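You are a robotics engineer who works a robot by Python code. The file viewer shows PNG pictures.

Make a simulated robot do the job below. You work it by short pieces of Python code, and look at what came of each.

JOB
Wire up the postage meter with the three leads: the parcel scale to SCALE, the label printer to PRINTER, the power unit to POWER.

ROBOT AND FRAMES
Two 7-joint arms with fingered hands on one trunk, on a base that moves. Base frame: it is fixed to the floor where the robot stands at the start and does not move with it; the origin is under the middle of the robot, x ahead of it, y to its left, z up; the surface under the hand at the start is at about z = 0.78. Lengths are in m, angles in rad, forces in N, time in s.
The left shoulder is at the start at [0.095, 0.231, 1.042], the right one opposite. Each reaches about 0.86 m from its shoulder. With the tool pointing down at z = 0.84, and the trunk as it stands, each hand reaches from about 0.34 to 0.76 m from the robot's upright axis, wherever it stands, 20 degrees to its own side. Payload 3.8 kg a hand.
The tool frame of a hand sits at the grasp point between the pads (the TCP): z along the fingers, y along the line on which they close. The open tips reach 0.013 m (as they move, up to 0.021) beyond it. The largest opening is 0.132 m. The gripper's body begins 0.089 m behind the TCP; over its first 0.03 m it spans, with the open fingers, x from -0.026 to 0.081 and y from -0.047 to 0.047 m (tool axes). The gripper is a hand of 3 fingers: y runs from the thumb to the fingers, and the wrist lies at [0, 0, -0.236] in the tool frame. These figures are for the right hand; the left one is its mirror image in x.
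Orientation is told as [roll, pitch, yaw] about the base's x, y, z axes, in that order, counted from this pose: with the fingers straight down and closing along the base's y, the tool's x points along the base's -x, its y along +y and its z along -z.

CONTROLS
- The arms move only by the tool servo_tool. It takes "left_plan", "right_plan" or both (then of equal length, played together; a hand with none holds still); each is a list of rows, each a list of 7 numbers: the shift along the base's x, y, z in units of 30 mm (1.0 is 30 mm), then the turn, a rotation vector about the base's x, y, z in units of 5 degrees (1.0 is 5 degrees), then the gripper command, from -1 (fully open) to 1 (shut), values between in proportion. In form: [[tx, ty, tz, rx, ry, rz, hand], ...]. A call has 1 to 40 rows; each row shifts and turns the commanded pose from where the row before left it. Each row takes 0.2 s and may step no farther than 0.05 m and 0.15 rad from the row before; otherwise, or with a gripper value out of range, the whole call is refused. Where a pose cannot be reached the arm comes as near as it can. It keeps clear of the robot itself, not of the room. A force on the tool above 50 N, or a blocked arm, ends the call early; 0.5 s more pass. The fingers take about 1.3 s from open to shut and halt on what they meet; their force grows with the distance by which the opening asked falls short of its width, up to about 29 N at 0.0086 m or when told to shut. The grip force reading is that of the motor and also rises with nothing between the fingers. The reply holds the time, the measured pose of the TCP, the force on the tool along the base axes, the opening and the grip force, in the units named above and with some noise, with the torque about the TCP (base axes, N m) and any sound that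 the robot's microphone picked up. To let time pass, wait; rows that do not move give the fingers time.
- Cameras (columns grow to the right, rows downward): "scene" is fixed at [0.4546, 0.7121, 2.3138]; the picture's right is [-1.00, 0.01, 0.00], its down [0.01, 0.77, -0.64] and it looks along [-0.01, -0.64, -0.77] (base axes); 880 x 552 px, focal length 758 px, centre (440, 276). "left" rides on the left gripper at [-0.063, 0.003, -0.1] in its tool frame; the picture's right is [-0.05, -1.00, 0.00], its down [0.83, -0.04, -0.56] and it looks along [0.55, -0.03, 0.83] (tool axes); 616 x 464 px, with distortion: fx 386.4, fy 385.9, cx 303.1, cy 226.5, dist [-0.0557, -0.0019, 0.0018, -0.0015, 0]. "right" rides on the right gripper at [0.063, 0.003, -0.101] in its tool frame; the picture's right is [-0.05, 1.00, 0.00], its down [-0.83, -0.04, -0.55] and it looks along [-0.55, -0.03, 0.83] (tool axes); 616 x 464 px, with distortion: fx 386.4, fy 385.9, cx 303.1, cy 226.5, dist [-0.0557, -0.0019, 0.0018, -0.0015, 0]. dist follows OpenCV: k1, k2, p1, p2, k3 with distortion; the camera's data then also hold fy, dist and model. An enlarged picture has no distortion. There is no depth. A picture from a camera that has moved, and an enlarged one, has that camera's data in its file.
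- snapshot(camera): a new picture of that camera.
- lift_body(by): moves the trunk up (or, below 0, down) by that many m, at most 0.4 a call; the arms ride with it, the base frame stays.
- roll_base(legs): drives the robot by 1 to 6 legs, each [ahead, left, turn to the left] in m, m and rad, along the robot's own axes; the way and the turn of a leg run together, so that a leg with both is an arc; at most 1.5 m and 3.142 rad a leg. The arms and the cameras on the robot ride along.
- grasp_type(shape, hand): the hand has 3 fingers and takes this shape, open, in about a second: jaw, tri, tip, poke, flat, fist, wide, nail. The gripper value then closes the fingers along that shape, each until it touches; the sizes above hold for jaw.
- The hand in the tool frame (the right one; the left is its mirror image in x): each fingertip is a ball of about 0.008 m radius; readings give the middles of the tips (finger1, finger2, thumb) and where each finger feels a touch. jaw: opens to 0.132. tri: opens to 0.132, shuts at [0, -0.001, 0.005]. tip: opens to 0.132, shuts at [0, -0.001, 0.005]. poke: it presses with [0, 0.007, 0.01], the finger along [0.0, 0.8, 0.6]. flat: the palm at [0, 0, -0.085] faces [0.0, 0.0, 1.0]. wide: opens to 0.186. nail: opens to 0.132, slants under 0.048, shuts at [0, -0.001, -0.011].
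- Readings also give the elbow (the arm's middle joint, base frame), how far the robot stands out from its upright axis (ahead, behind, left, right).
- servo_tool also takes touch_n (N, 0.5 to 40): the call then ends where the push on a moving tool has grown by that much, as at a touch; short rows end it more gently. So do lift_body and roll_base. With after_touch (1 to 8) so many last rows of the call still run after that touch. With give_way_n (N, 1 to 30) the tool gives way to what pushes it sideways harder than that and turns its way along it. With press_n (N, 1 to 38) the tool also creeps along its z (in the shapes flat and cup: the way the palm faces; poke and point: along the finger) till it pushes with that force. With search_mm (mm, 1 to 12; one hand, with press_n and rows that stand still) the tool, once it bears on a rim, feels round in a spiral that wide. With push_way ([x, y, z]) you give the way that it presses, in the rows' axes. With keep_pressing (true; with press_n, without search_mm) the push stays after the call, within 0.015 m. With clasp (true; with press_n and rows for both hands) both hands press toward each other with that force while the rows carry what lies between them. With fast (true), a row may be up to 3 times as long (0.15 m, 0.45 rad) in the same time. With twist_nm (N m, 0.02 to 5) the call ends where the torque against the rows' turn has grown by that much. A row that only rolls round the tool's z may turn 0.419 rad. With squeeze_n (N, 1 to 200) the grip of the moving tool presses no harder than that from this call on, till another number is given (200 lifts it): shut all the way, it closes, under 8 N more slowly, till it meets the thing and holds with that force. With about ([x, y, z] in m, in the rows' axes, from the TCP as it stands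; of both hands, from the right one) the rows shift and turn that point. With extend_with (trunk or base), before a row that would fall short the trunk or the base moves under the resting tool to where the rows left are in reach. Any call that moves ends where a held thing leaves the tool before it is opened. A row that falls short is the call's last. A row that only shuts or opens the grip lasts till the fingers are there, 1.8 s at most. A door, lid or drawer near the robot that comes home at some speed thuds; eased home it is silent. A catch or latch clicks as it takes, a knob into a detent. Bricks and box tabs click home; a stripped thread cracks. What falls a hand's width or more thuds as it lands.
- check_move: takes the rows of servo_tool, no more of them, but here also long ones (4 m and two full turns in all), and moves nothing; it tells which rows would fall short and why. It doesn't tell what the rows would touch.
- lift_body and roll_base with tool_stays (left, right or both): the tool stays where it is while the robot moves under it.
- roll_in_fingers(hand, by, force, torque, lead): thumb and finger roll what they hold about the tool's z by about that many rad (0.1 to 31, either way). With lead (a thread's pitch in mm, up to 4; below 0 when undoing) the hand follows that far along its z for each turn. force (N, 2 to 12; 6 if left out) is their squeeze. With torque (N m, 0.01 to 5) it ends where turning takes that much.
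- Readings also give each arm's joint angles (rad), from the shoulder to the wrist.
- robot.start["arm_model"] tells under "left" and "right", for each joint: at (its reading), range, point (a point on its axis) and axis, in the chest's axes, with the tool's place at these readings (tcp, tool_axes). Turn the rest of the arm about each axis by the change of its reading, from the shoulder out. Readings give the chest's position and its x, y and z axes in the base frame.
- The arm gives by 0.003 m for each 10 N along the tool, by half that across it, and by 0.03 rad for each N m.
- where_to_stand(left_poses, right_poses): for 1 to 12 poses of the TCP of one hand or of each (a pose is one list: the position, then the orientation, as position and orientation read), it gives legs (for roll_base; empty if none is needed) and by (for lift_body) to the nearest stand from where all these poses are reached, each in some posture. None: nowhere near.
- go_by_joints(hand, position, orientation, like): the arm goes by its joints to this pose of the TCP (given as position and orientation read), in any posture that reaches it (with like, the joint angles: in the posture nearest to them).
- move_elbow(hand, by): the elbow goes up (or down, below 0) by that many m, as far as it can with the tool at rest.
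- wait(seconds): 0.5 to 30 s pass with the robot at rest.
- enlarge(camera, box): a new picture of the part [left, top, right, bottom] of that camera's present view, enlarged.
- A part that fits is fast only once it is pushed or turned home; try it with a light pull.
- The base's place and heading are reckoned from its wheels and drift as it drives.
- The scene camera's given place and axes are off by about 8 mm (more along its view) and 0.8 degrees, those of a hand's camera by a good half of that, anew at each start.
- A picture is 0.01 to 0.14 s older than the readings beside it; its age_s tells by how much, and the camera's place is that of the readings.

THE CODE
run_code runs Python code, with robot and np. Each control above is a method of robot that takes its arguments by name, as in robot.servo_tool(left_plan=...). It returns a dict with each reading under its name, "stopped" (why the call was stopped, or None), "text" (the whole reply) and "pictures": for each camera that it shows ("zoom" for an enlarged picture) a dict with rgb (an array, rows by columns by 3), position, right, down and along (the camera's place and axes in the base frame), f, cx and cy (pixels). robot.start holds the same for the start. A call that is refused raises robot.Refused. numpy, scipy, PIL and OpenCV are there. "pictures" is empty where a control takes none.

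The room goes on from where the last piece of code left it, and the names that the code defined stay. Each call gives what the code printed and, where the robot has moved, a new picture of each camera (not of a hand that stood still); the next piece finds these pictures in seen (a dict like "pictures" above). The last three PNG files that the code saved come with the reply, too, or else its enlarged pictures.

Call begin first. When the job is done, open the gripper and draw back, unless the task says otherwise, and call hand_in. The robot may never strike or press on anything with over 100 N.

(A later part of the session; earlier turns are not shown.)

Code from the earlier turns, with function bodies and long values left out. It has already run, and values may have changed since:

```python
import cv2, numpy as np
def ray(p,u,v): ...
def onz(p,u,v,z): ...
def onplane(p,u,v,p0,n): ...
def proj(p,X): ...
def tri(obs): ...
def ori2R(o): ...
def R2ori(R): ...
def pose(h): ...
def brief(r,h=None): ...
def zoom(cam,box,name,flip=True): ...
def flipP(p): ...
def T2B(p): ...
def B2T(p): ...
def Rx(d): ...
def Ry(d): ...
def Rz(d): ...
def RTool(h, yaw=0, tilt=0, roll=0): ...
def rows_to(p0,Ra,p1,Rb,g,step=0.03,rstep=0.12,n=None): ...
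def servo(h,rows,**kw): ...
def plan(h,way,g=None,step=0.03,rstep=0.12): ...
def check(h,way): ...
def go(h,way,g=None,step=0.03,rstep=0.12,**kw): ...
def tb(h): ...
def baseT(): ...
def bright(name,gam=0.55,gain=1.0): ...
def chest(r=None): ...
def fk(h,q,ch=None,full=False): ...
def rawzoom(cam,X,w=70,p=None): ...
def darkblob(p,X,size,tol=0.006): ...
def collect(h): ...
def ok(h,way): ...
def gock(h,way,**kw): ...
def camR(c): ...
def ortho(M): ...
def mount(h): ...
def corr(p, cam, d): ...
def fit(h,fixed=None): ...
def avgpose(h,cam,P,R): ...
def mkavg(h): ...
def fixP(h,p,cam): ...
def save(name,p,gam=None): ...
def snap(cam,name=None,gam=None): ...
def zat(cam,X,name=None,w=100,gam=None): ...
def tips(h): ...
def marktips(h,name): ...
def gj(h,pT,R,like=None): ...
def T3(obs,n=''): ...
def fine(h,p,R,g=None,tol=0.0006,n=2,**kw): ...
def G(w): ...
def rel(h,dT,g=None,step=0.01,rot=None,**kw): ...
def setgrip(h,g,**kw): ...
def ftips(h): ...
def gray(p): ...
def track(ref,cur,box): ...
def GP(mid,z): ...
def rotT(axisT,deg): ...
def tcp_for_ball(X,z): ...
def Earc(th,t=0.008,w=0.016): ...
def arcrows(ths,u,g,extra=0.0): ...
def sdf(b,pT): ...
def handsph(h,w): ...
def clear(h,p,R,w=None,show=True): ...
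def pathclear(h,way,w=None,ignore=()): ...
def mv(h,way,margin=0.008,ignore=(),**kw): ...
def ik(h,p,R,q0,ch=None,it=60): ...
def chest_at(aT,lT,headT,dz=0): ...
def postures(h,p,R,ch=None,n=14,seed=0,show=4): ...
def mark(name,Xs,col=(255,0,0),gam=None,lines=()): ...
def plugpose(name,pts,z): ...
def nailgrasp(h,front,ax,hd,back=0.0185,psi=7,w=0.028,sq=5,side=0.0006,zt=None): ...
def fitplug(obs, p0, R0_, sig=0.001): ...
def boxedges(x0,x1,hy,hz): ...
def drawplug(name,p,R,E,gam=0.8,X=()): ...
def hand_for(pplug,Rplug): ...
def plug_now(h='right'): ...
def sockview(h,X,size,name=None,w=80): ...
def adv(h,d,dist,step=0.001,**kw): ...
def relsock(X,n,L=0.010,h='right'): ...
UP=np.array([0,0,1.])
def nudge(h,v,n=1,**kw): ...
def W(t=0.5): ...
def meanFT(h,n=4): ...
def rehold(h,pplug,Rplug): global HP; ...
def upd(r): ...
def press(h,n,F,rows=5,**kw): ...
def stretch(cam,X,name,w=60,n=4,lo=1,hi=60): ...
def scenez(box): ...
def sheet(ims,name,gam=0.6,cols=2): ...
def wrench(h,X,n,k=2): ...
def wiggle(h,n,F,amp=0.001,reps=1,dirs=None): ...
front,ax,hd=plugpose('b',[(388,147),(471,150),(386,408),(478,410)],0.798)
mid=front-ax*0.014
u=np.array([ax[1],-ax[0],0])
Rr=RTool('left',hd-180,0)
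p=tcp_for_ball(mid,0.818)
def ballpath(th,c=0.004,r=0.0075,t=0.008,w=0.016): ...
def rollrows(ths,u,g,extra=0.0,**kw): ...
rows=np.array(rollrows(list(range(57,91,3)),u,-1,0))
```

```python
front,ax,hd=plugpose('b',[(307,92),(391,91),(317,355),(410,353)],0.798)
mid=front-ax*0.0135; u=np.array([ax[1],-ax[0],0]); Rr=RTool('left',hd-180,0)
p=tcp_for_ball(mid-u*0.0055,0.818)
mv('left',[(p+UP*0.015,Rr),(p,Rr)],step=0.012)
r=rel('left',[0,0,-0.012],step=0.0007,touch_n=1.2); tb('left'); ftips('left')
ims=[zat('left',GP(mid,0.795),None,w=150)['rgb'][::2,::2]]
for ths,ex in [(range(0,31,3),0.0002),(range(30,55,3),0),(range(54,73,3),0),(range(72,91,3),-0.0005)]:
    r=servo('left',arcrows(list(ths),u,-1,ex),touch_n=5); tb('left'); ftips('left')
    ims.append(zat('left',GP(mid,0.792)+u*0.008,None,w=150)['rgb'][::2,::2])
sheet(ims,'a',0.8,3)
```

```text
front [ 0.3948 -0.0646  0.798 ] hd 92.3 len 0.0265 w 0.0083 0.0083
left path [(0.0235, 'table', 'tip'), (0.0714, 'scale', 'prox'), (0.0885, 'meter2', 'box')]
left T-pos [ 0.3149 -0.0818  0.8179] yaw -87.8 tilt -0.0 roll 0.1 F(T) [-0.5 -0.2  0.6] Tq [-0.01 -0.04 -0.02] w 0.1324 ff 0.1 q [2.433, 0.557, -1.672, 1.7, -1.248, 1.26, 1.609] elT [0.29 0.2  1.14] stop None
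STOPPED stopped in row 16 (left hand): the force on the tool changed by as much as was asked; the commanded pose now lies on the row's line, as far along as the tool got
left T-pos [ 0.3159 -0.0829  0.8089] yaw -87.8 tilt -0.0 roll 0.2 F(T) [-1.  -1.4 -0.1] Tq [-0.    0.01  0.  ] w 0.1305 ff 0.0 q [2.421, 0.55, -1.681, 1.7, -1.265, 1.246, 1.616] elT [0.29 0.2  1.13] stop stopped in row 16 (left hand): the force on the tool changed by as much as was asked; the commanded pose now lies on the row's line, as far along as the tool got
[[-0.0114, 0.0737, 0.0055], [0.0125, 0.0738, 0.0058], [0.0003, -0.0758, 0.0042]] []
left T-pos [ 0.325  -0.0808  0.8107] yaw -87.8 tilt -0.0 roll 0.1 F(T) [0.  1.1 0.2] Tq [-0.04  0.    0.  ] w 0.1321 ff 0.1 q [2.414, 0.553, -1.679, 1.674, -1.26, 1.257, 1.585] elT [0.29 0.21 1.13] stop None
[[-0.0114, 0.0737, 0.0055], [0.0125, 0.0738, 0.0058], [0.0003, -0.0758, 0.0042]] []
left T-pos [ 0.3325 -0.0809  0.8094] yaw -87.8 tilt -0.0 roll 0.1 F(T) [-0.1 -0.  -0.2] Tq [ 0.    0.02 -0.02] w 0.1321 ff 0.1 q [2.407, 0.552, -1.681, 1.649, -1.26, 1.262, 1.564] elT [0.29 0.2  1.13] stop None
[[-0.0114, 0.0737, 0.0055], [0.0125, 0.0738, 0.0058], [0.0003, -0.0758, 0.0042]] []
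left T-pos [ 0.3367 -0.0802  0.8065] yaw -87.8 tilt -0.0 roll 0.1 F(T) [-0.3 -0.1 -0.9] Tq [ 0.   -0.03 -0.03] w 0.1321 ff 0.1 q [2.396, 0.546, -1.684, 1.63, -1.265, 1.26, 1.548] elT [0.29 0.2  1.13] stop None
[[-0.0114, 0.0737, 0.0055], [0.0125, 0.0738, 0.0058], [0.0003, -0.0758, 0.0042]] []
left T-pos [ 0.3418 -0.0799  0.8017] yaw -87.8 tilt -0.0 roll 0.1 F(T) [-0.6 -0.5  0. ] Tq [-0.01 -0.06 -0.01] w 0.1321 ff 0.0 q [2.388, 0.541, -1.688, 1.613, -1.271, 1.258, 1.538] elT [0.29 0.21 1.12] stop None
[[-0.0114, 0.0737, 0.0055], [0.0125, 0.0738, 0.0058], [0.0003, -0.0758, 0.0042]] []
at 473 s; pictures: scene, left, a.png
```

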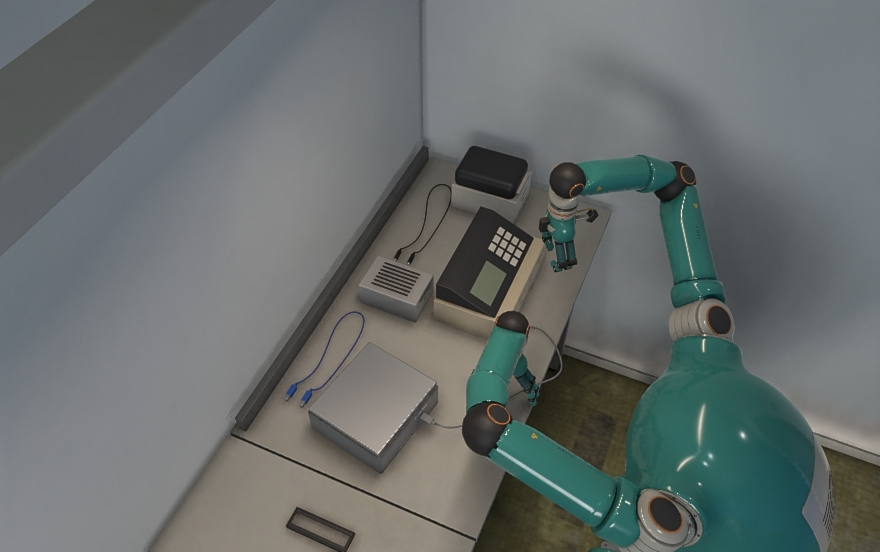

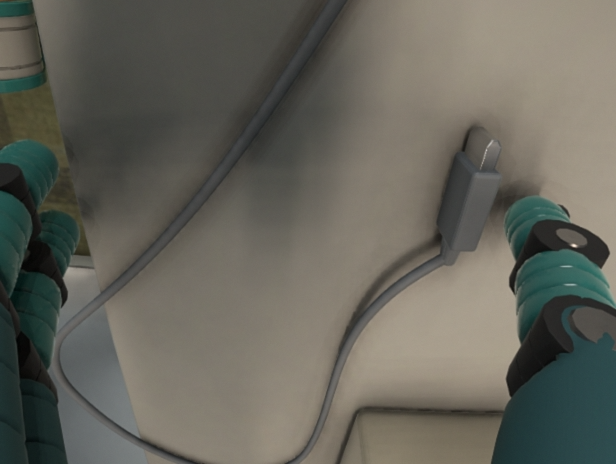

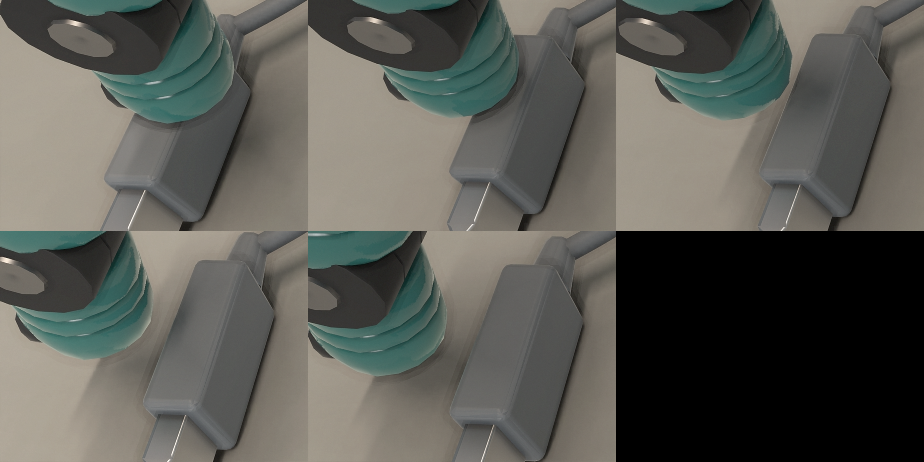

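```python
rel('left',[0,0,0.02])
p=tcp_for_ball(mid-u*0.0052,0.815)
go('left',[(p+UP*0.005,Rr),(p,Rr)],step=0.012)
r=rel('left',[0,0,-0.009],step=0.0007,touch_n=1.2)
servo('left',[[0,0,0,0,0,0,-1]]*5,press_n=2); tb('left'); ftips('left')
ims=[zat('left',GP(mid,0.795),None,w=150)['rgb'][::2,::2]]
for ths,pr in [(range(0,25,3),2),(range(24,46,3),2),(range(45,67,3),0),(range(66,91,3),0)]:
    kw=dict(press_n=pr) if pr else dict(touch_n=5)
    r=servo('left',arcrows(list(ths),u,-1,0),**kw); tb('left'); ftips('left')
    ims.append(zat('left',GP(mid,0.792)+u*0.008,None,w=150)['rgb'][::2,::2])
sheet(ims,'a',0.8,3)
```

```text
STOPPED stopped in row 10 (left hand): the force on the tool changed by as much as was asked; the commanded pose now lies on the row's line, as far along as the tool got
left T-pos [ 0.3151 -0.0824  0.8073] yaw -87.8 tilt -0.1 roll 0.3 F(T) [-0.5  0.2  1.9] Tq [-0.02 -0.15 -0.02] w 0.1321 ff 0.0 q [2.412, 0.552, -1.676, 1.709, -1.278, 1.25, 1.627] elT [0.29 0.2  1.13] stop None
[[-0.0114, 0.0737, 0.0055], [0.0125, 0.0738, 0.0058], [-0.0002, -0.0758, 0.0039]] ['left_touch: [-, -, [0.0005, -0.0779, 0.0111]]']
left T-pos [ 0.3212 -0.0815  0.8094] yaw -87.8 tilt 0.1 roll 0.3 F(T) [-0.6  0.9  1.5] Tq [ 0.01 -0.13  0.06] w 0.1313 ff 0.1 q [2.407, 0.55, -1.674, 1.684, -1.272, 1.257, 1.602] elT [0.29 0.2  1.12] stop None
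[[-0.0114, 0.0737, 0.0055], [0.0125, 0.0738, 0.0058], [-0.0002, -0.0758, 0.0039]] ['left_touch: [-, -, [0.0004, -0.0778, 0.0111]]']
left T-pos [ 0.3284 -0.0801  0.8089] yaw -87.8 tilt -0.0 roll 0.4 F(T) [-0.6  0.1  2. ] Tq [ 0.03 -0.17 -0.01] w 0.1323 ff 0.0 q [2.403, 0.552, -1.674, 1.665, -1.276, 1.262, 1.585] elT [0.29 0.2  1.13] stop None
[[-0.0114, 0.0737, 0.0055], [0.0125, 0.0738, 0.0058], [0.0004, -0.0735, 0.0045]] ['left_touch: [-, -, [-0.0002, -0.0749, 0.0122]]']
left T-pos [ 0.3352 -0.0815  0.8067] yaw -87.7 tilt 0.1 roll 0.9 F(T) [-1.8  0.4  6. ] Tq [ 0.03 -0.44  0.03] w 0.1322 ff 0.0 q [2.4, 0.546, -1.677, 1.646, -1.283, 1.262, 1.573] elT [0.29 0.2  1.13] stop None
[[-0.0114, 0.0737, 0.0055], [0.0125, 0.0738, 0.0058], [-0.0001, -0.0748, 0.0036]] ['left_touch: [-, -, [-0.0009, -0.0739, 0.011]]']
left T-pos [ 0.3401 -0.081   0.8065] yaw -87.7 tilt 0.3 roll 2.5 F(T) [-0.5  1.2  5.5] Tq [-0.01 -0.34  0.05] w 0.1314 ff 0.1 q [2.403, 0.546, -1.684, 1.649, -1.307, 1.251, 1.585] elT [0.29 0.2  1.13] stop stopped in row 8 (left hand): the force on the tool changed by as much as was asked; the commanded pose now lies on the row's line, as far along as the tool got
[[-0.0114, 0.0737, 0.0055], [0.0125, 0.0738, 0.0058], [-0.0002, -0.0717, 0.0059]] ['left_touch: [-, -, [0.001, -0.0702, 0.013]]']
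at 487 s; pictures: scene, left, a.png
```

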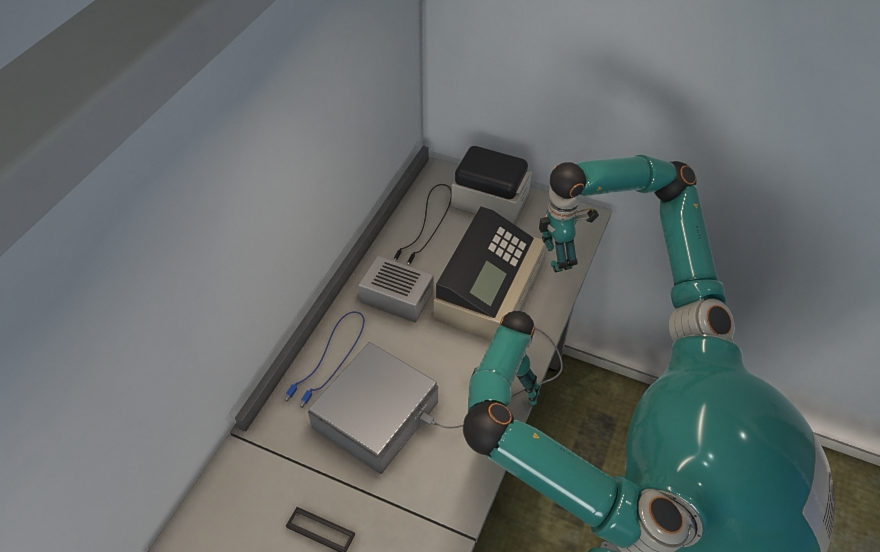

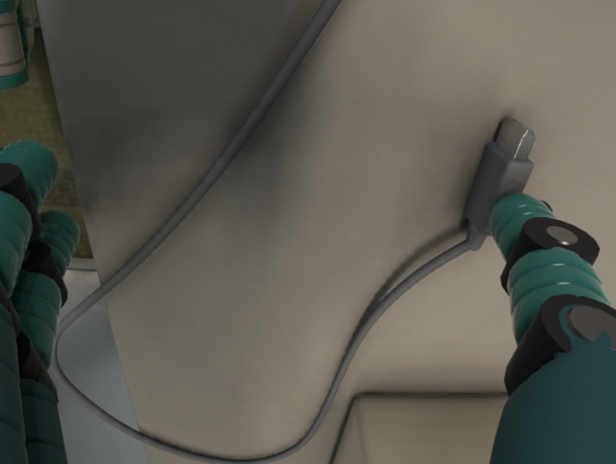

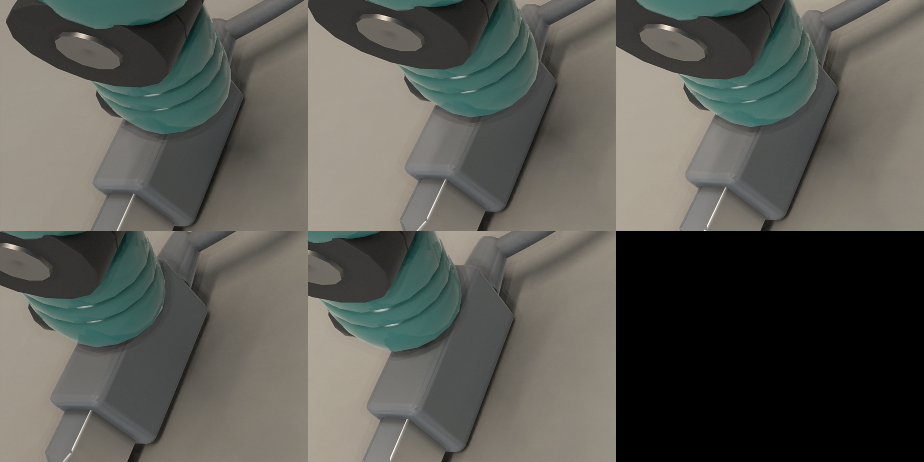

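```python
rel('left',[0,0,0.008],step=0.001); rel('left',[0,0,0.02]); 
go('left',[(T2B([0.40,-0.078,0.838]),Rr)],step=0.015); W()
zat('left',T2B([0.408,-0.08,0.79]),'b',w=160)
```

```text
at 492 s; pictures: scene, left, b.png
```

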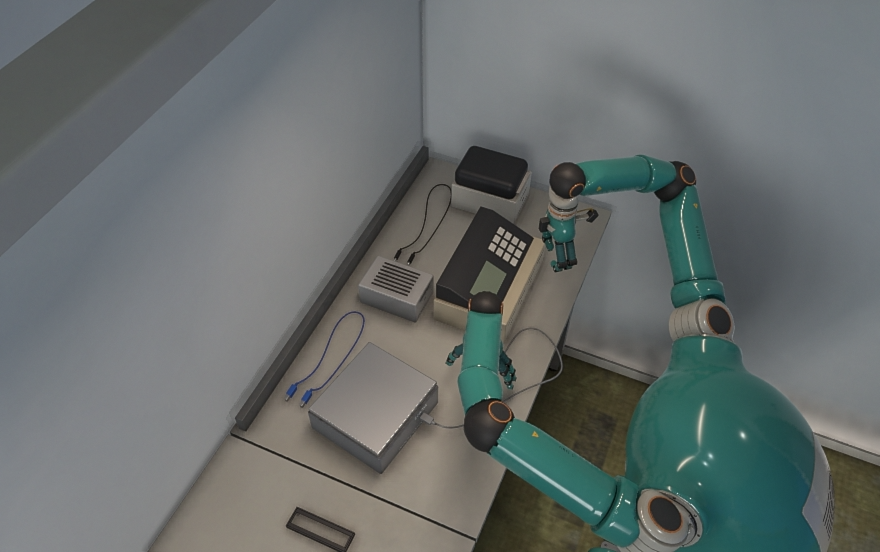

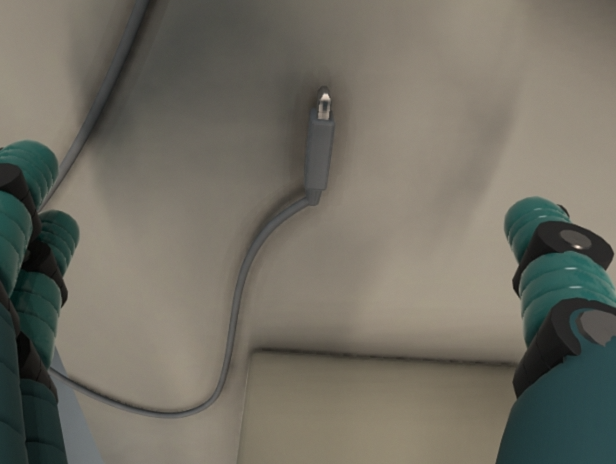

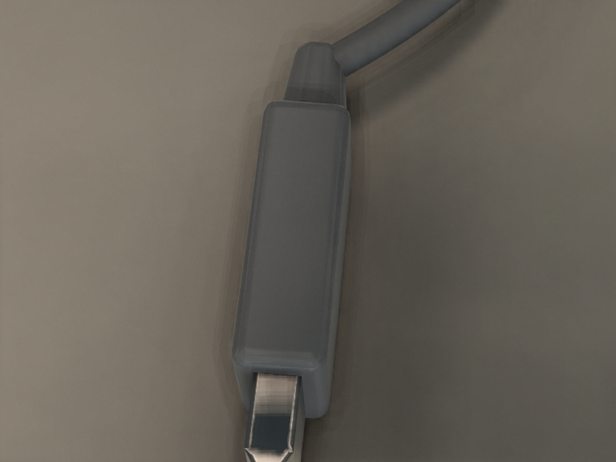

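```python
front,ax,hd=plugpose('b',[(265,101),(348,105),(233,358),(328,363)],0.798)
mid=front-ax*0.0135; u=np.array([ax[1],-ax[0],0]); Rr=RTool('left',hd-180,0)
p=tcp_for_ball(mid-u*0.0015,0.816)
mv('left',[(p+UP*0.015,Rr),(p,Rr)],step=0.012)
r=rel('left',[0,0,-0.010],step=0.0007,touch_n=1.2)
servo('left',[[0,0,0,0,0,0,-1]]*5,press_n=1.8); tb('left'); ftips('left')
zat('left',GP(mid,0.793)+u*0.005,'a',w=150,gam=0.8)
r=servo('left',rollrows(list(range(0,19,3)),u,-1,c=0.0055),press_n=1.8); tb('left'); ftips('left')
zat('left',GP(mid,0.793)+u*0.005,'b',w=150,gam=0.8)
r=servo('left',rollrows(list(range(18,40,3)),u,-1,c=0.0055),press_n=1.8); tb('left'); ftips('left')
zat('left',GP(mid,0.793)+u*0.005,'c',w=150,gam=0.8)
```

```text
front [ 0.4087 -0.0636  0.798 ] hd 91.1 len 0.0264 w 0.0084 0.0086
left path [(0.0215, 'table', 'tip'), (0.0643, 'scale', 'mid'), (0.0888, 'meter2', 'box')]
left T-pos [ 0.3304 -0.0787  0.8163] yaw -88.7 tilt 0.2 roll 0.1 F(T) [-0.5 -0.9 -0.5] Tq [-0.   -0.01 -0.02] w 0.1315 ff 0.0 q [2.402, 0.56, -1.663, 1.653, -1.262, 1.274, 1.548] elT [0.29 0.21 1.13] stop None
STOPPED stopped in row 14 (left hand): the force on the tool changed by as much as was asked; the commanded pose now lies on the row's line, as far along as the tool got
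left T-pos [ 0.3315 -0.081   0.8085] yaw -88.6 tilt 0.3 roll 0.2 F(T) [-1.3 -0.9  2.3] Tq [ 0.01 -0.19 -0.01] w 0.1322 ff 0.0 q [2.391, 0.553, -1.67, 1.653, -1.278, 1.262, 1.553] elT [0.29 0.21 1.12] stop None
[[-0.0114, 0.0737, 0.0055], [0.0125, 0.0738, 0.0058], [0.0, -0.075, 0.0039]] ['left_touch: [-, -, [-0.0002, -0.0747, 0.0123]]']
left T-pos [ 0.3362 -0.0793  0.8086] yaw -88.6 tilt 0.3 roll 0.2 F(T) [-0.7  0.2  1.9] Tq [ 0.01 -0.19  0.01] w 0.1311 ff 0.1 q [2.388, 0.553, -1.67, 1.637, -1.276, 1.265, 1.538] elT [0.29 0.21 1.13] stop None
[[-0.0114, 0.0737, 0.0055], [0.0125, 0.0738, 0.0058], [0.0, -0.075, 0.0039]] ['left_touch: [-, -, [0.0003, -0.0738, 0.0115]]']
left T-pos [ 0.3428 -0.0805  0.8084] yaw -89.0 tilt 0.2 roll 0.5 F(T) [0.6 0.2 1.4] Tq [-0.   -0.13  0.06] w 0.1321 ff 0.1 q [2.382, 0.552, -1.67, 1.614, -1.278, 1.272, 1.51] elT [0.29 0.21 1.12] stop None
[[-0.0114, 0.0737, 0.0055], [0.0125, 0.0738, 0.0058], [0.0001, -0.0764, 0.0039]] ['left_touch: [-, -, [-0.0001, -0.0717, 0.011]]']
at 501 s; pictures: scene, left, a.png, b.png, c.png
```

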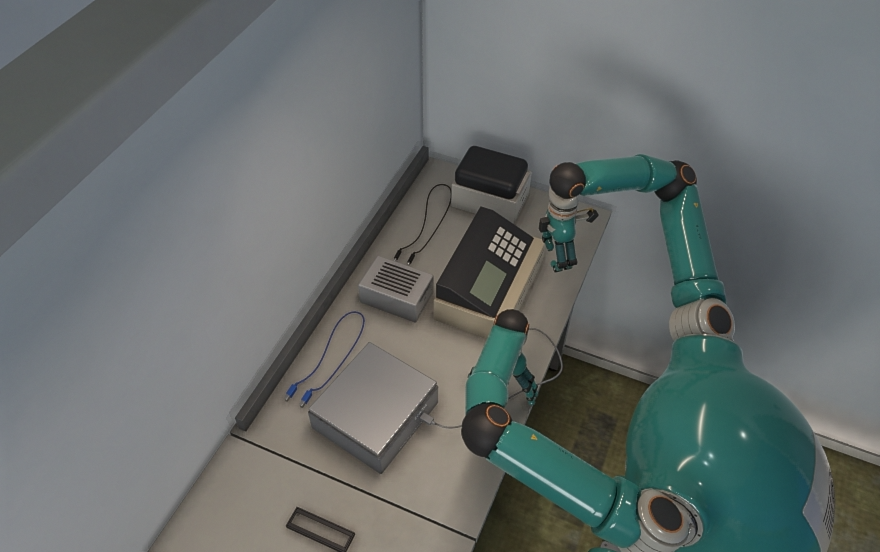

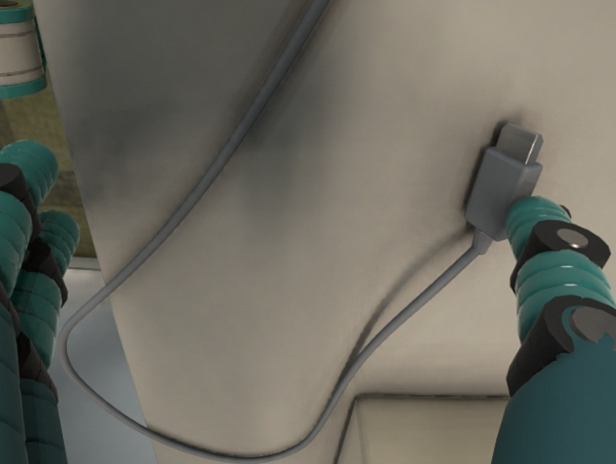

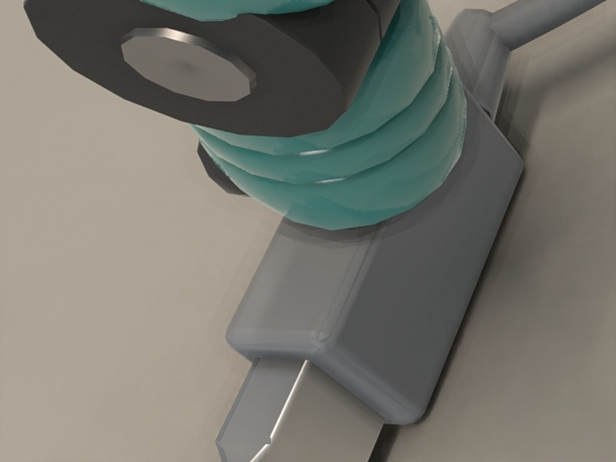

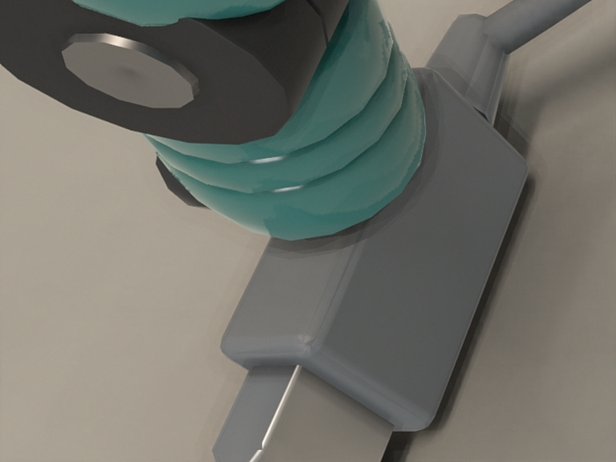

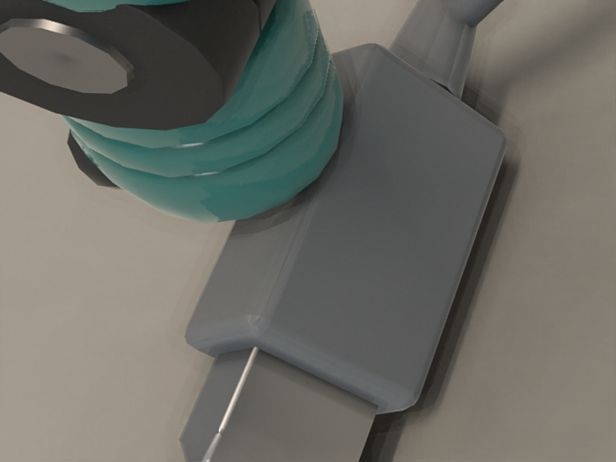

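```python
ims=[]
def shot(): ims.append(zat('left',GP(mid,0.790)+u*0.006,None,w=170)['rgb'][::2,::2]); tb('left'); ftips('left')
def vrows(v,n): return [list(np.array(v)/n/0.03)+[0,0,0,-1]]*n
servo('left',vrows(u*0.002-UP*0.0004,4),press_n=1.8); shot()
for i in range(4):
    servo('left',vrows(-u*0.0006-UP*0.0016,3),touch_n=6); shot()
sheet(ims,'a',0.8,3)
```

```text
left T-pos [ 0.3464 -0.0786  0.8085] yaw -89.1 tilt 0.3 roll 0.5 F(T) [ 1.1 -0.6  1. ] Tq [ 0.01 -0.11 -0.02] w 0.1314 ff 0.1 q [2.379, 0.55, -1.67, 1.606, -1.278, 1.272, 1.501] elT [0.29 0.2  1.12] stop None
[[-0.0114, 0.0737, 0.0055], [0.0125, 0.0738, 0.0058], [0.0001, -0.0744, 0.0039]] ['left_touch: [-, -, [-0.0002, -0.0716, 0.0106]]']
left T-pos [ 0.3466 -0.0785  0.808 ] yaw -89.1 tilt 0.3 roll 0.5 F(T) [-0.  -0.1  2. ] Tq [-0.03 -0.11 -0.03] w 0.1315 ff 0.1 q [2.379, 0.55, -1.67, 1.606, -1.279, 1.272, 1.501] elT [0.29 0.2  1.12] stop None
[[-0.0114, 0.0737, 0.0055], [0.0125, 0.0738, 0.0058], [0.0001, -0.0744, 0.0039]] ['left_touch: [-, -, [0.0001, -0.0723, 0.0106]]']
left T-pos [ 0.3456 -0.0795  0.807 ] yaw -89.1 tilt 0.5 roll 0.5 F(T) [-0.  1.  3.] Tq [ 0.04 -0.26  0.01] w 0.1319 ff 0.2 q [2.379, 0.548, -1.672, 1.609, -1.285, 1.269, 1.508] elT [0.29 0.2  1.12] stop None
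[[-0.0114, 0.0737, 0.0055], [0.0125, 0.0738, 0.0058], [-0.0011, -0.0755, 0.0044]] ['left_touch: [-, -, [0.0001, -0.0734, 0.01]]']
left T-pos [ 0.3456 -0.0789  0.8059] yaw -89.0 tilt 0.3 roll 1.0 F(T) [ 1.6 -0.1  4. ] Tq [-0.01 -0.41  0.07] w 0.132 ff 0.1 q [2.381, 0.548, -1.674, 1.614, -1.29, 1.265, 1.518] elT [0.29 0.21 1.12] stop None
[[-0.0114, 0.0737, 0.0055], [0.0125, 0.0738, 0.0058], [-0.0011, -0.0755, 0.0044]] ['left_touch: [-, -, [-0.0004, -0.073, 0.0104]]']
left T-pos [ 0.3444 -0.0806  0.8058] yaw -89.0 tilt 0.4 roll 1.2 F(T) [ 0.4 -0.1  6.5] Tq [-0.01 -0.52  0.04] w 0.1302 ff 0.1 q [2.381, 0.548, -1.676, 1.62, -1.295, 1.26, 1.524] elT [0.29 0.21 1.12] stop None
[[-0.0114, 0.0737, 0.0055], [0.0125, 0.0738, 0.0058], [0.0009, -0.0753, 0.0034]] ['left_touch: [-, -, [0.0007, -0.0717, 0.0102]]']
at 506 s; pictures: scene, left, a.png
```

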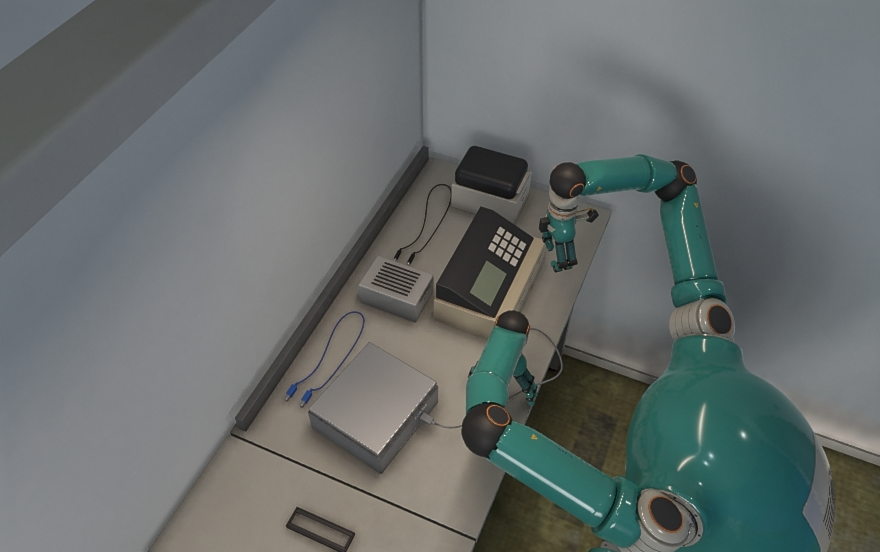

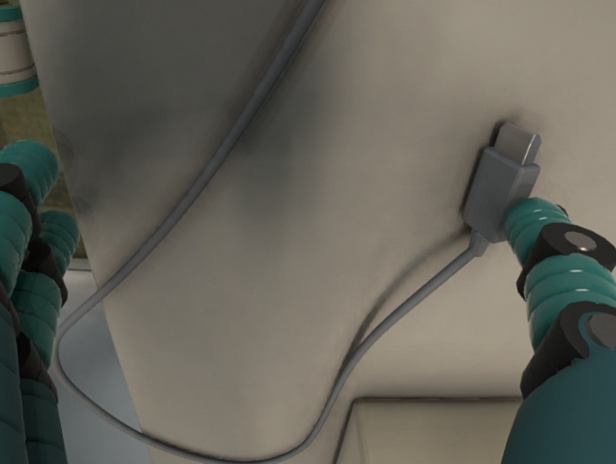

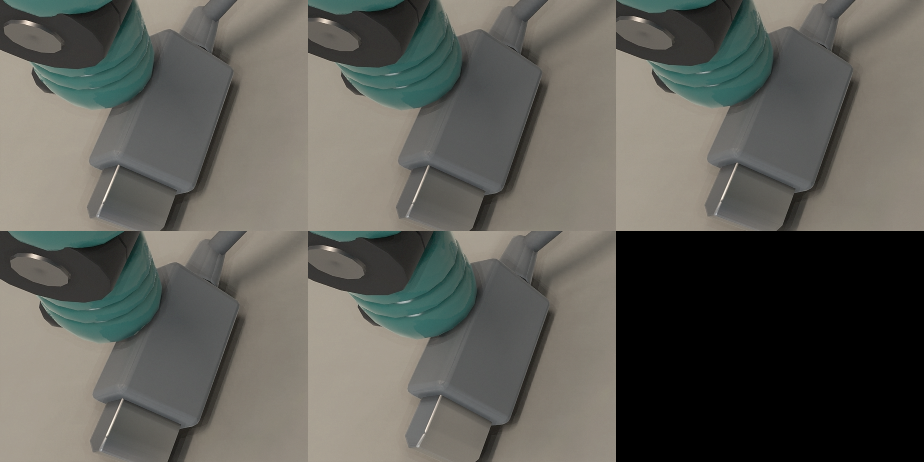

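```python
ims=[]
servo('left',vrows(UP*0.002,4),press_n=3); shot()
for i in range(3):
    servo('left',vrows(u*0.0018-UP*0.0005,4),press_n=3); shot()
sheet(ims,'a',0.8,2)
```

```text
left T-pos [ 0.3434 -0.0795  0.8077] yaw -89.3 tilt 0.3 roll 0.8 F(T) [ 1.2 -0.7  2.9] Tq [-0.02 -0.29 -0.02] w 0.132 ff 0.0 q [2.384, 0.552, -1.672, 1.623, -1.288, 1.267, 1.52] elT [0.29 0.21 1.12] stop None
[[-0.0114, 0.0737, 0.0055], [0.0125, 0.0738, 0.0058], [0.0008, -0.0723, 0.0041]] ['left_touch: [-, -, [-0.0001, -0.072, 0.0123]]']
left T-pos [ 0.345  -0.0785  0.807 ] yaw -89.2 tilt 0.2 roll 0.5 F(T) [-0.1 -0.   2.2] Tq [ 0.05 -0.15  0.04] w 0.1319 ff 0.0 q [2.379, 0.548, -1.67, 1.607, -1.281, 1.272, 1.506] elT [0.29 0.2  1.12] stop None
[[-0.0114, 0.0737, 0.0055], [0.0125, 0.0738, 0.0058], [-0.0001, -0.0751, 0.0044]] ['left_touch: [-, -, [-0.0001, -0.0719, 0.0111]]']
left T-pos [ 0.3459 -0.0798  0.8064] yaw -89.2 tilt 0.3 roll 0.6 F(T) [1.  1.  2.9] Tq [ 0.03 -0.23 -0.03] w 0.1316 ff 0.1 q [2.377, 0.548, -1.67, 1.606, -1.285, 1.271, 1.504] elT [0.29 0.2  1.12] stop None
[[-0.0114, 0.0737, 0.0055], [0.0125, 0.0738, 0.0058], [-0.0001, -0.0751, 0.0044]] ['left_touch: [-, -, [0.0007, -0.0714, 0.0105]]']
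left T-pos [ 0.3491 -0.0796  0.8072] yaw -89.2 tilt 0.3 roll 0.6 F(T) [ 1.  -0.1  2.9] Tq [ 0.03 -0.19 -0.03] w 0.1317 ff 0.1 q [2.374, 0.548, -1.67, 1.597, -1.285, 1.272, 1.496] elT [0.29 0.21 1.12] stop None
[[-0.0114, 0.0737, 0.0055], [0.0125, 0.0738, 0.0058], [-0.0001, -0.0751, 0.0044]] ['left_touch: [-, -, [-0.0003, -0.0705, 0.01]]']
at 511 s; pictures: scene, left, a.png
```

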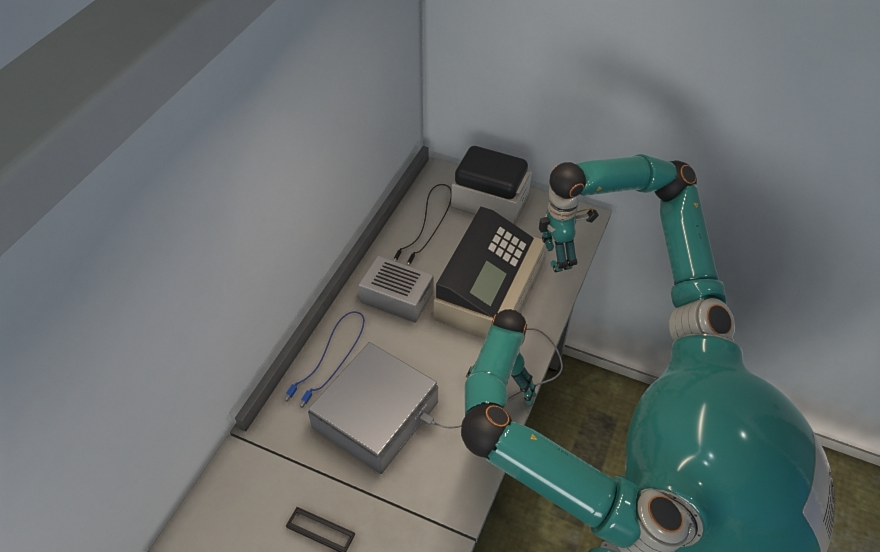

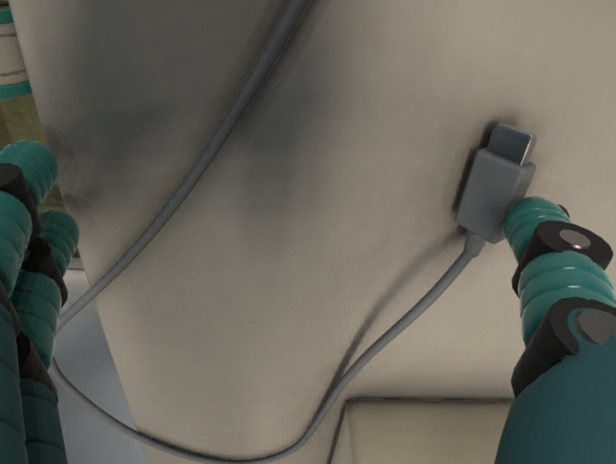

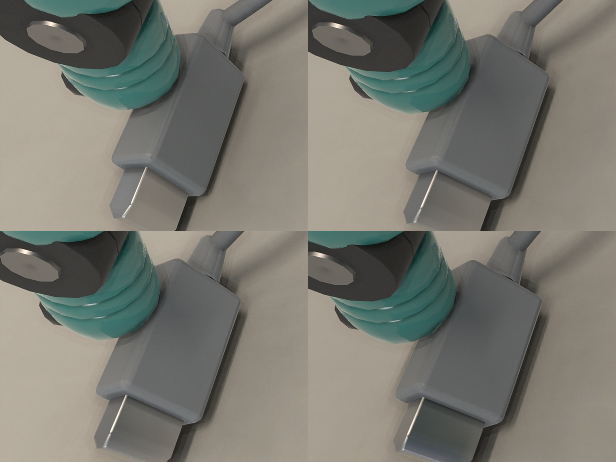

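```python
ims=[]
servo('left',vrows(UP*0.0005,6),press_n=1); shot()
servo('left',vrows(u*0.002-UP*0.0007,6),press_n=1); shot()
for i in range(4):
    servo('left',vrows(u*0.0003-UP*0.002,8),touch_n=6); shot()
sheet(ims,'a',0.8,3)
```

```text
left T-pos [ 0.3489 -0.0798  0.8069] yaw -89.2 tilt 0.2 roll 0.4 F(T) [ 0.1 -0.2  1.6] Tq [-0.01 -0.09 -0.02] w 0.1319 ff 0.1 q [2.375, 0.548, -1.669, 1.593, -1.279, 1.276, 1.494] elT [0.29 0.21 1.12] stop None
[[-0.0114, 0.0737, 0.0055], [0.0125, 0.0738, 0.0058], [-0.0001, -0.0751, 0.0044]] ['left_touch: [-, -, [0.0003, -0.0701, 0.011]]']
left T-pos [ 0.3498 -0.0787  0.8062] yaw -89.2 tilt 0.3 roll 0.4 F(T) [ 0.1 -0.2  0.1] Tq [-0.01 -0.12 -0.03] w 0.1316 ff 0.2 q [2.374, 0.548, -1.669, 1.588, -1.279, 1.276, 1.489] elT [0.29 0.21 1.12] stop None
[[-0.0114, 0.0737, 0.0055], [0.0125, 0.0738, 0.0058], [0.0002, -0.0738, 0.0048]] ['left_touch: [-, -, [0.0001, -0.0684, 0.0112]]']
left T-pos [ 0.3513 -0.0785  0.806 ] yaw -89.2 tilt 0.3 roll 0.6 F(T) [ 0.8 -0.2  2.8] Tq [ 0.02 -0.2   0.  ] w 0.1315 ff 0.1 q [2.372, 0.548, -1.67, 1.592, -1.285, 1.274, 1.491] elT [0.29 0.2  1.12] stop None
[[-0.0114, 0.0737, 0.0055], [0.0125, 0.0738, 0.0058], [0.0001, -0.0744, 0.0047]] ['left_touch: [-, -, [0.0002, -0.07, 0.0095]]']
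left T-pos [ 0.3511 -0.0784  0.8033] yaw -89.1 tilt 0.2 roll 0.5 F(T) [-0.   0.3  0.6] Tq [ 0.02 -0.04  0.04] w 0.1313 ff 0.0 q [2.368, 0.543, -1.672, 1.583, -1.285, 1.274, 1.487] elT [0.29 0.21 1.12] stop None
[[-0.0114, 0.0737, 0.0055], [0.0125, 0.0738, 0.0058], [0.0001, -0.0744, 0.0047]] ['left_touch: [-, -, [0.0, -0.0682, 0.0088]]']
left T-pos [ 0.3499 -0.0791  0.8031] yaw -89.1 tilt 0.2 roll 0.2 F(T) [0.3 0.5 0.7] Tq [-0.01  0.02  0.  ] w 0.1322 ff 0.2 q [2.365, 0.543, -1.672, 1.585, -1.285, 1.272, 1.489] elT [0.29 0.21 1.12] stop None
[[-0.0114, 0.0737, 0.0055], [0.0125, 0.0738, 0.0058], [-0.0002, -0.0756, 0.0049]] []
left T-pos [ 0.3512 -0.079   0.7993] yaw -89.2 tilt 0.3 roll 0.2 F(T) [ 0.1 -0.3  0.6] Tq [-0.01 -0.02 -0.01] w 0.1322 ff 0.1 q [2.361, 0.541, -1.674, 1.583, -1.286, 1.271, 1.485] elT [0.29 0.2  1.11] stop None
[[-0.0114, 0.0737, 0.0055], [0.0125, 0.0738, 0.0058], [-0.0002, -0.0756, 0.0049]] []
at 522 s; pictures: scene, left, a.png
```

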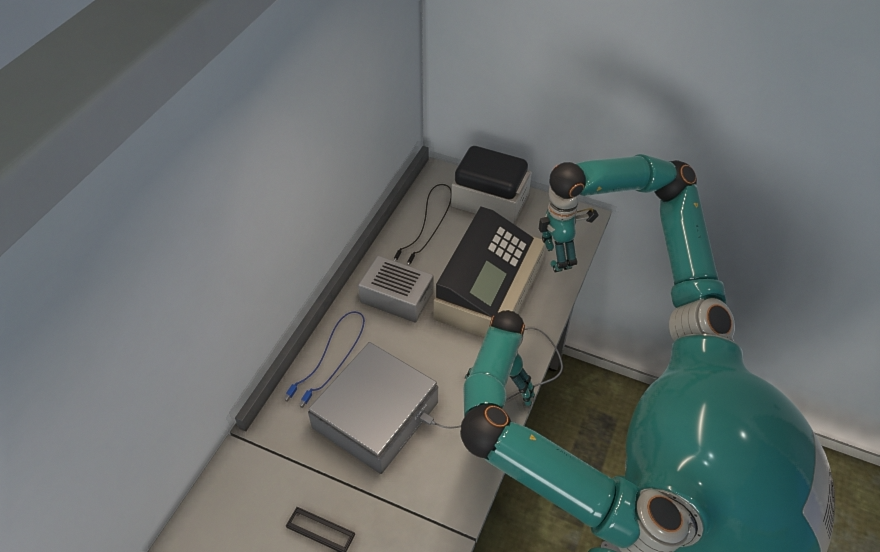

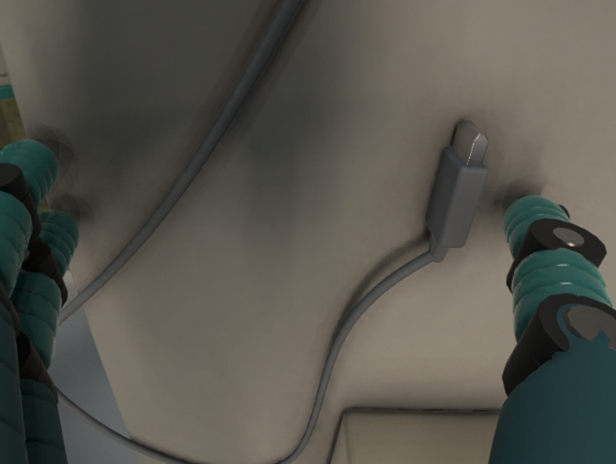

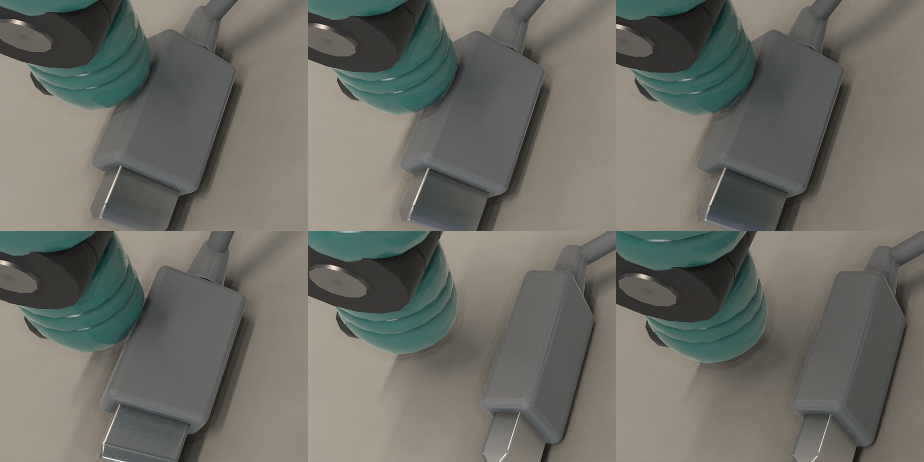

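```python
rel('left',[0,0,0.035]); 
go('left',[(T2B([0.40,-0.078,0.838]),Rr)],step=0.015); W()
zat('left',T2B([0.405,-0.08,0.79]),'b',w=160)
```

```text
at 525 s; pictures: scene, left, b.png
```

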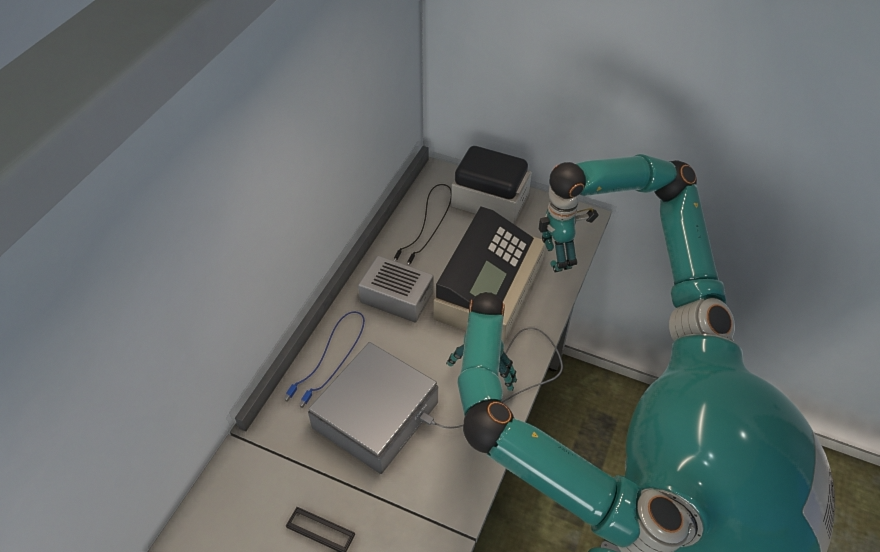

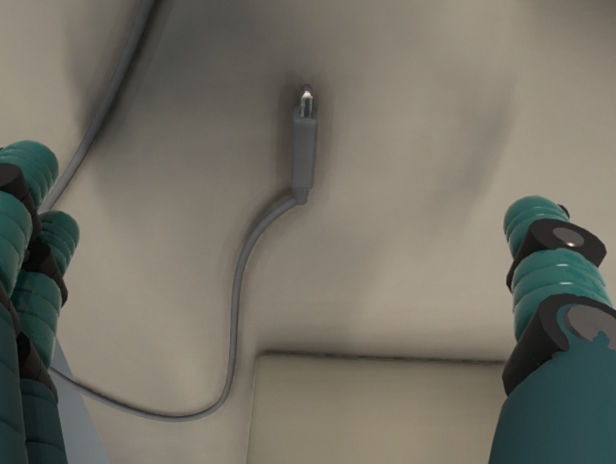

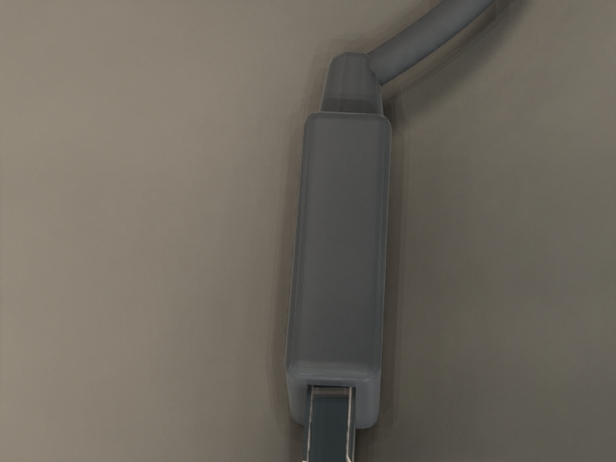

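```python
front,ax,hd=plugpose('b',[(306,112),(391,116),(286,370),(381,374)],0.798)
mid=front-ax*0.0135
setgrip('left',G(0.022))
go('left',[(GP(mid,0.815),RTool('left',hd-180,0))],step=0.008)
go('left',[(GP(mid,0.7975),RTool('left',hd-180,0))],step=0.004,touch_n=3)
setgrip('left',1,squeeze_n=7); W(); ftips('left'); tb('left')
rel('left',[0,0,0.006],step=0.003)
mv('left',[(T2B([0.392,-0.07,0.804]),RTool('left',-128,0))],step=0.004,rstep=0.06)
go('left',[(T2B([0.392,-0.07,0.7955]),RTool('left',-128,0))],step=0.001,touch_n=2); tb('left')
setgrip('left',G(0.014)); setgrip('left',G(0.045)); rel('left',[0,0,0.02]); setgrip('left',-1); W()
zat('left',T2B([0.392,-0.07,0.79]),'b',w=200)
```

```text
front [ 0.4011 -0.0626  0.798 ] hd 91.1 len 0.0265 w 0.0086 0.0086
[[-0.0126, 0.0099, 0.0051], [0.0115, 0.0099, 0.0051], [-0.0001, -0.0123, 0.0032]] ['left_touch: [[-0.0116, 0.0043, 0.0048], [0.0113, 0.0044, 0.0044], [-0.0001, -0.005, 0.0041]]']
left T-pos [ 0.4014 -0.0765  0.7979] yaw -89.1 tilt -0.3 roll -0.1 F(T) [ 0.4  0.5 -0.1] Tq [0.02 0.03 0.  ] w 0.005 ff 7.2 q [2.318, 0.499, -1.66, 1.363, -1.276, 1.33, 1.312] elT [0.29 0.19 1.1 ] stop None
left path [(0.0076, 'table', 'tip'), (0.0353, 'scale', 'cam'), (0.0723, 'meter2', 'box')]
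Traceback (most recent call last):
  File "code86", line 9, in <module>
    mv('left',[(T2B([0.392,-0.07,0.804]),RTool('left',-128,0))],step=0.004,rstep=0.06)
    ~~^^^^^^^^^^^^^^^^^^^^^^^^^^^^^^^^^^^^^^^^^^^^^^^^^^^^^^^^^^^^^^^^^^^^^^^^^^^^^^^^
  File "code38", line 43, in mv
    if wz[0][0]<margin: raise RuntimeError('too close')
                        ^^^^^^^^^^^^^^^^^^^^^^^^^^^^^^^
RuntimeError: too close
at 533 s; pictures: scene, left
```

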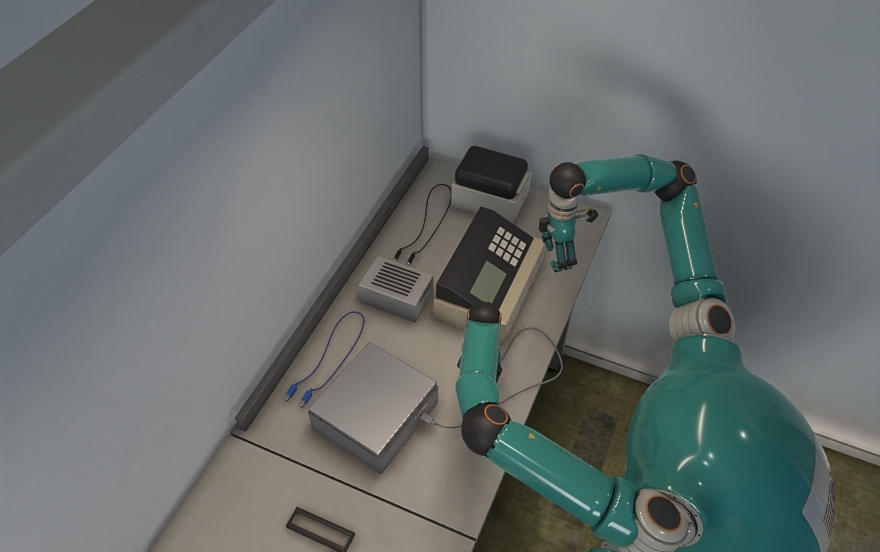

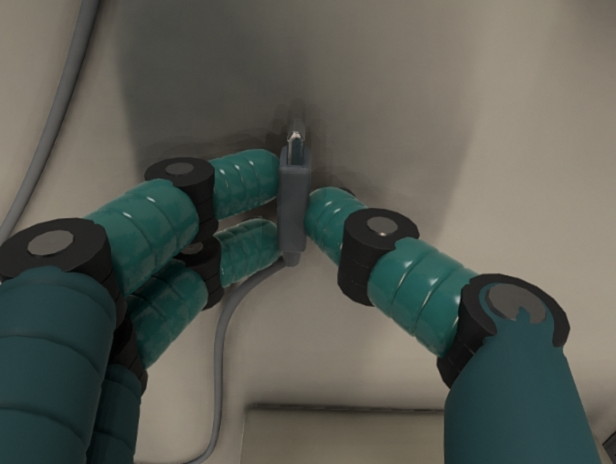

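```python
mv('left',[(T2B([0.392,-0.07,0.804]),RTool('left',-128,0))],step=0.004,rstep=0.06,margin=0.004)
go('left',[(T2B([0.392,-0.07,0.7955]),RTool('left',-128,0))],step=0.001,touch_n=2); tb('left')
setgrip('left',G(0.014)); setgrip('left',G(0.045)); rel('left',[0,0,0.02]); setgrip('left',-1); W()
zat('left',T2B([0.392,-0.07,0.79]),'b',w=200)
```

```text
left path [(0.0076, 'table', 'tip'), (0.0353, 'scale', 'cam'), (0.0723, 'meter2', 'box')]
left T-pos [ 0.3929 -0.0691  0.8059] yaw -128.2 tilt 0.1 roll 0.0 F(T) [-0.4 -0.7  0.1] Tq [0. 0. 0.] w 0.005 ff 6.8 q [2.292, 0.543, -1.593, 1.433, -1.323, 1.368, 0.674] elT [0.3  0.21 1.09] stop None
STOPPED stopped in row 11 (left hand): the force on the tool changed by as much as was asked; the commanded pose now lies on the row's line, as far along as the tool got
left T-pos [ 0.393  -0.0704  0.7967] yaw -128.2 tilt 0.1 roll 0.0 F(T) [-1.   0.3  0.7] Tq [0.02 0.02 0.03] w 0.0051 ff 7.1 q [2.281, 0.532, -1.616, 1.429, -1.326, 1.344, 0.675] elT [0.3  0.21 1.09] stop stopped in row 11 (left hand): the force on the tool changed by as much as was asked; the commanded pose now lies on the row's line, as far along as the tool got
at 543 s; pictures: scene, left, b.png
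```

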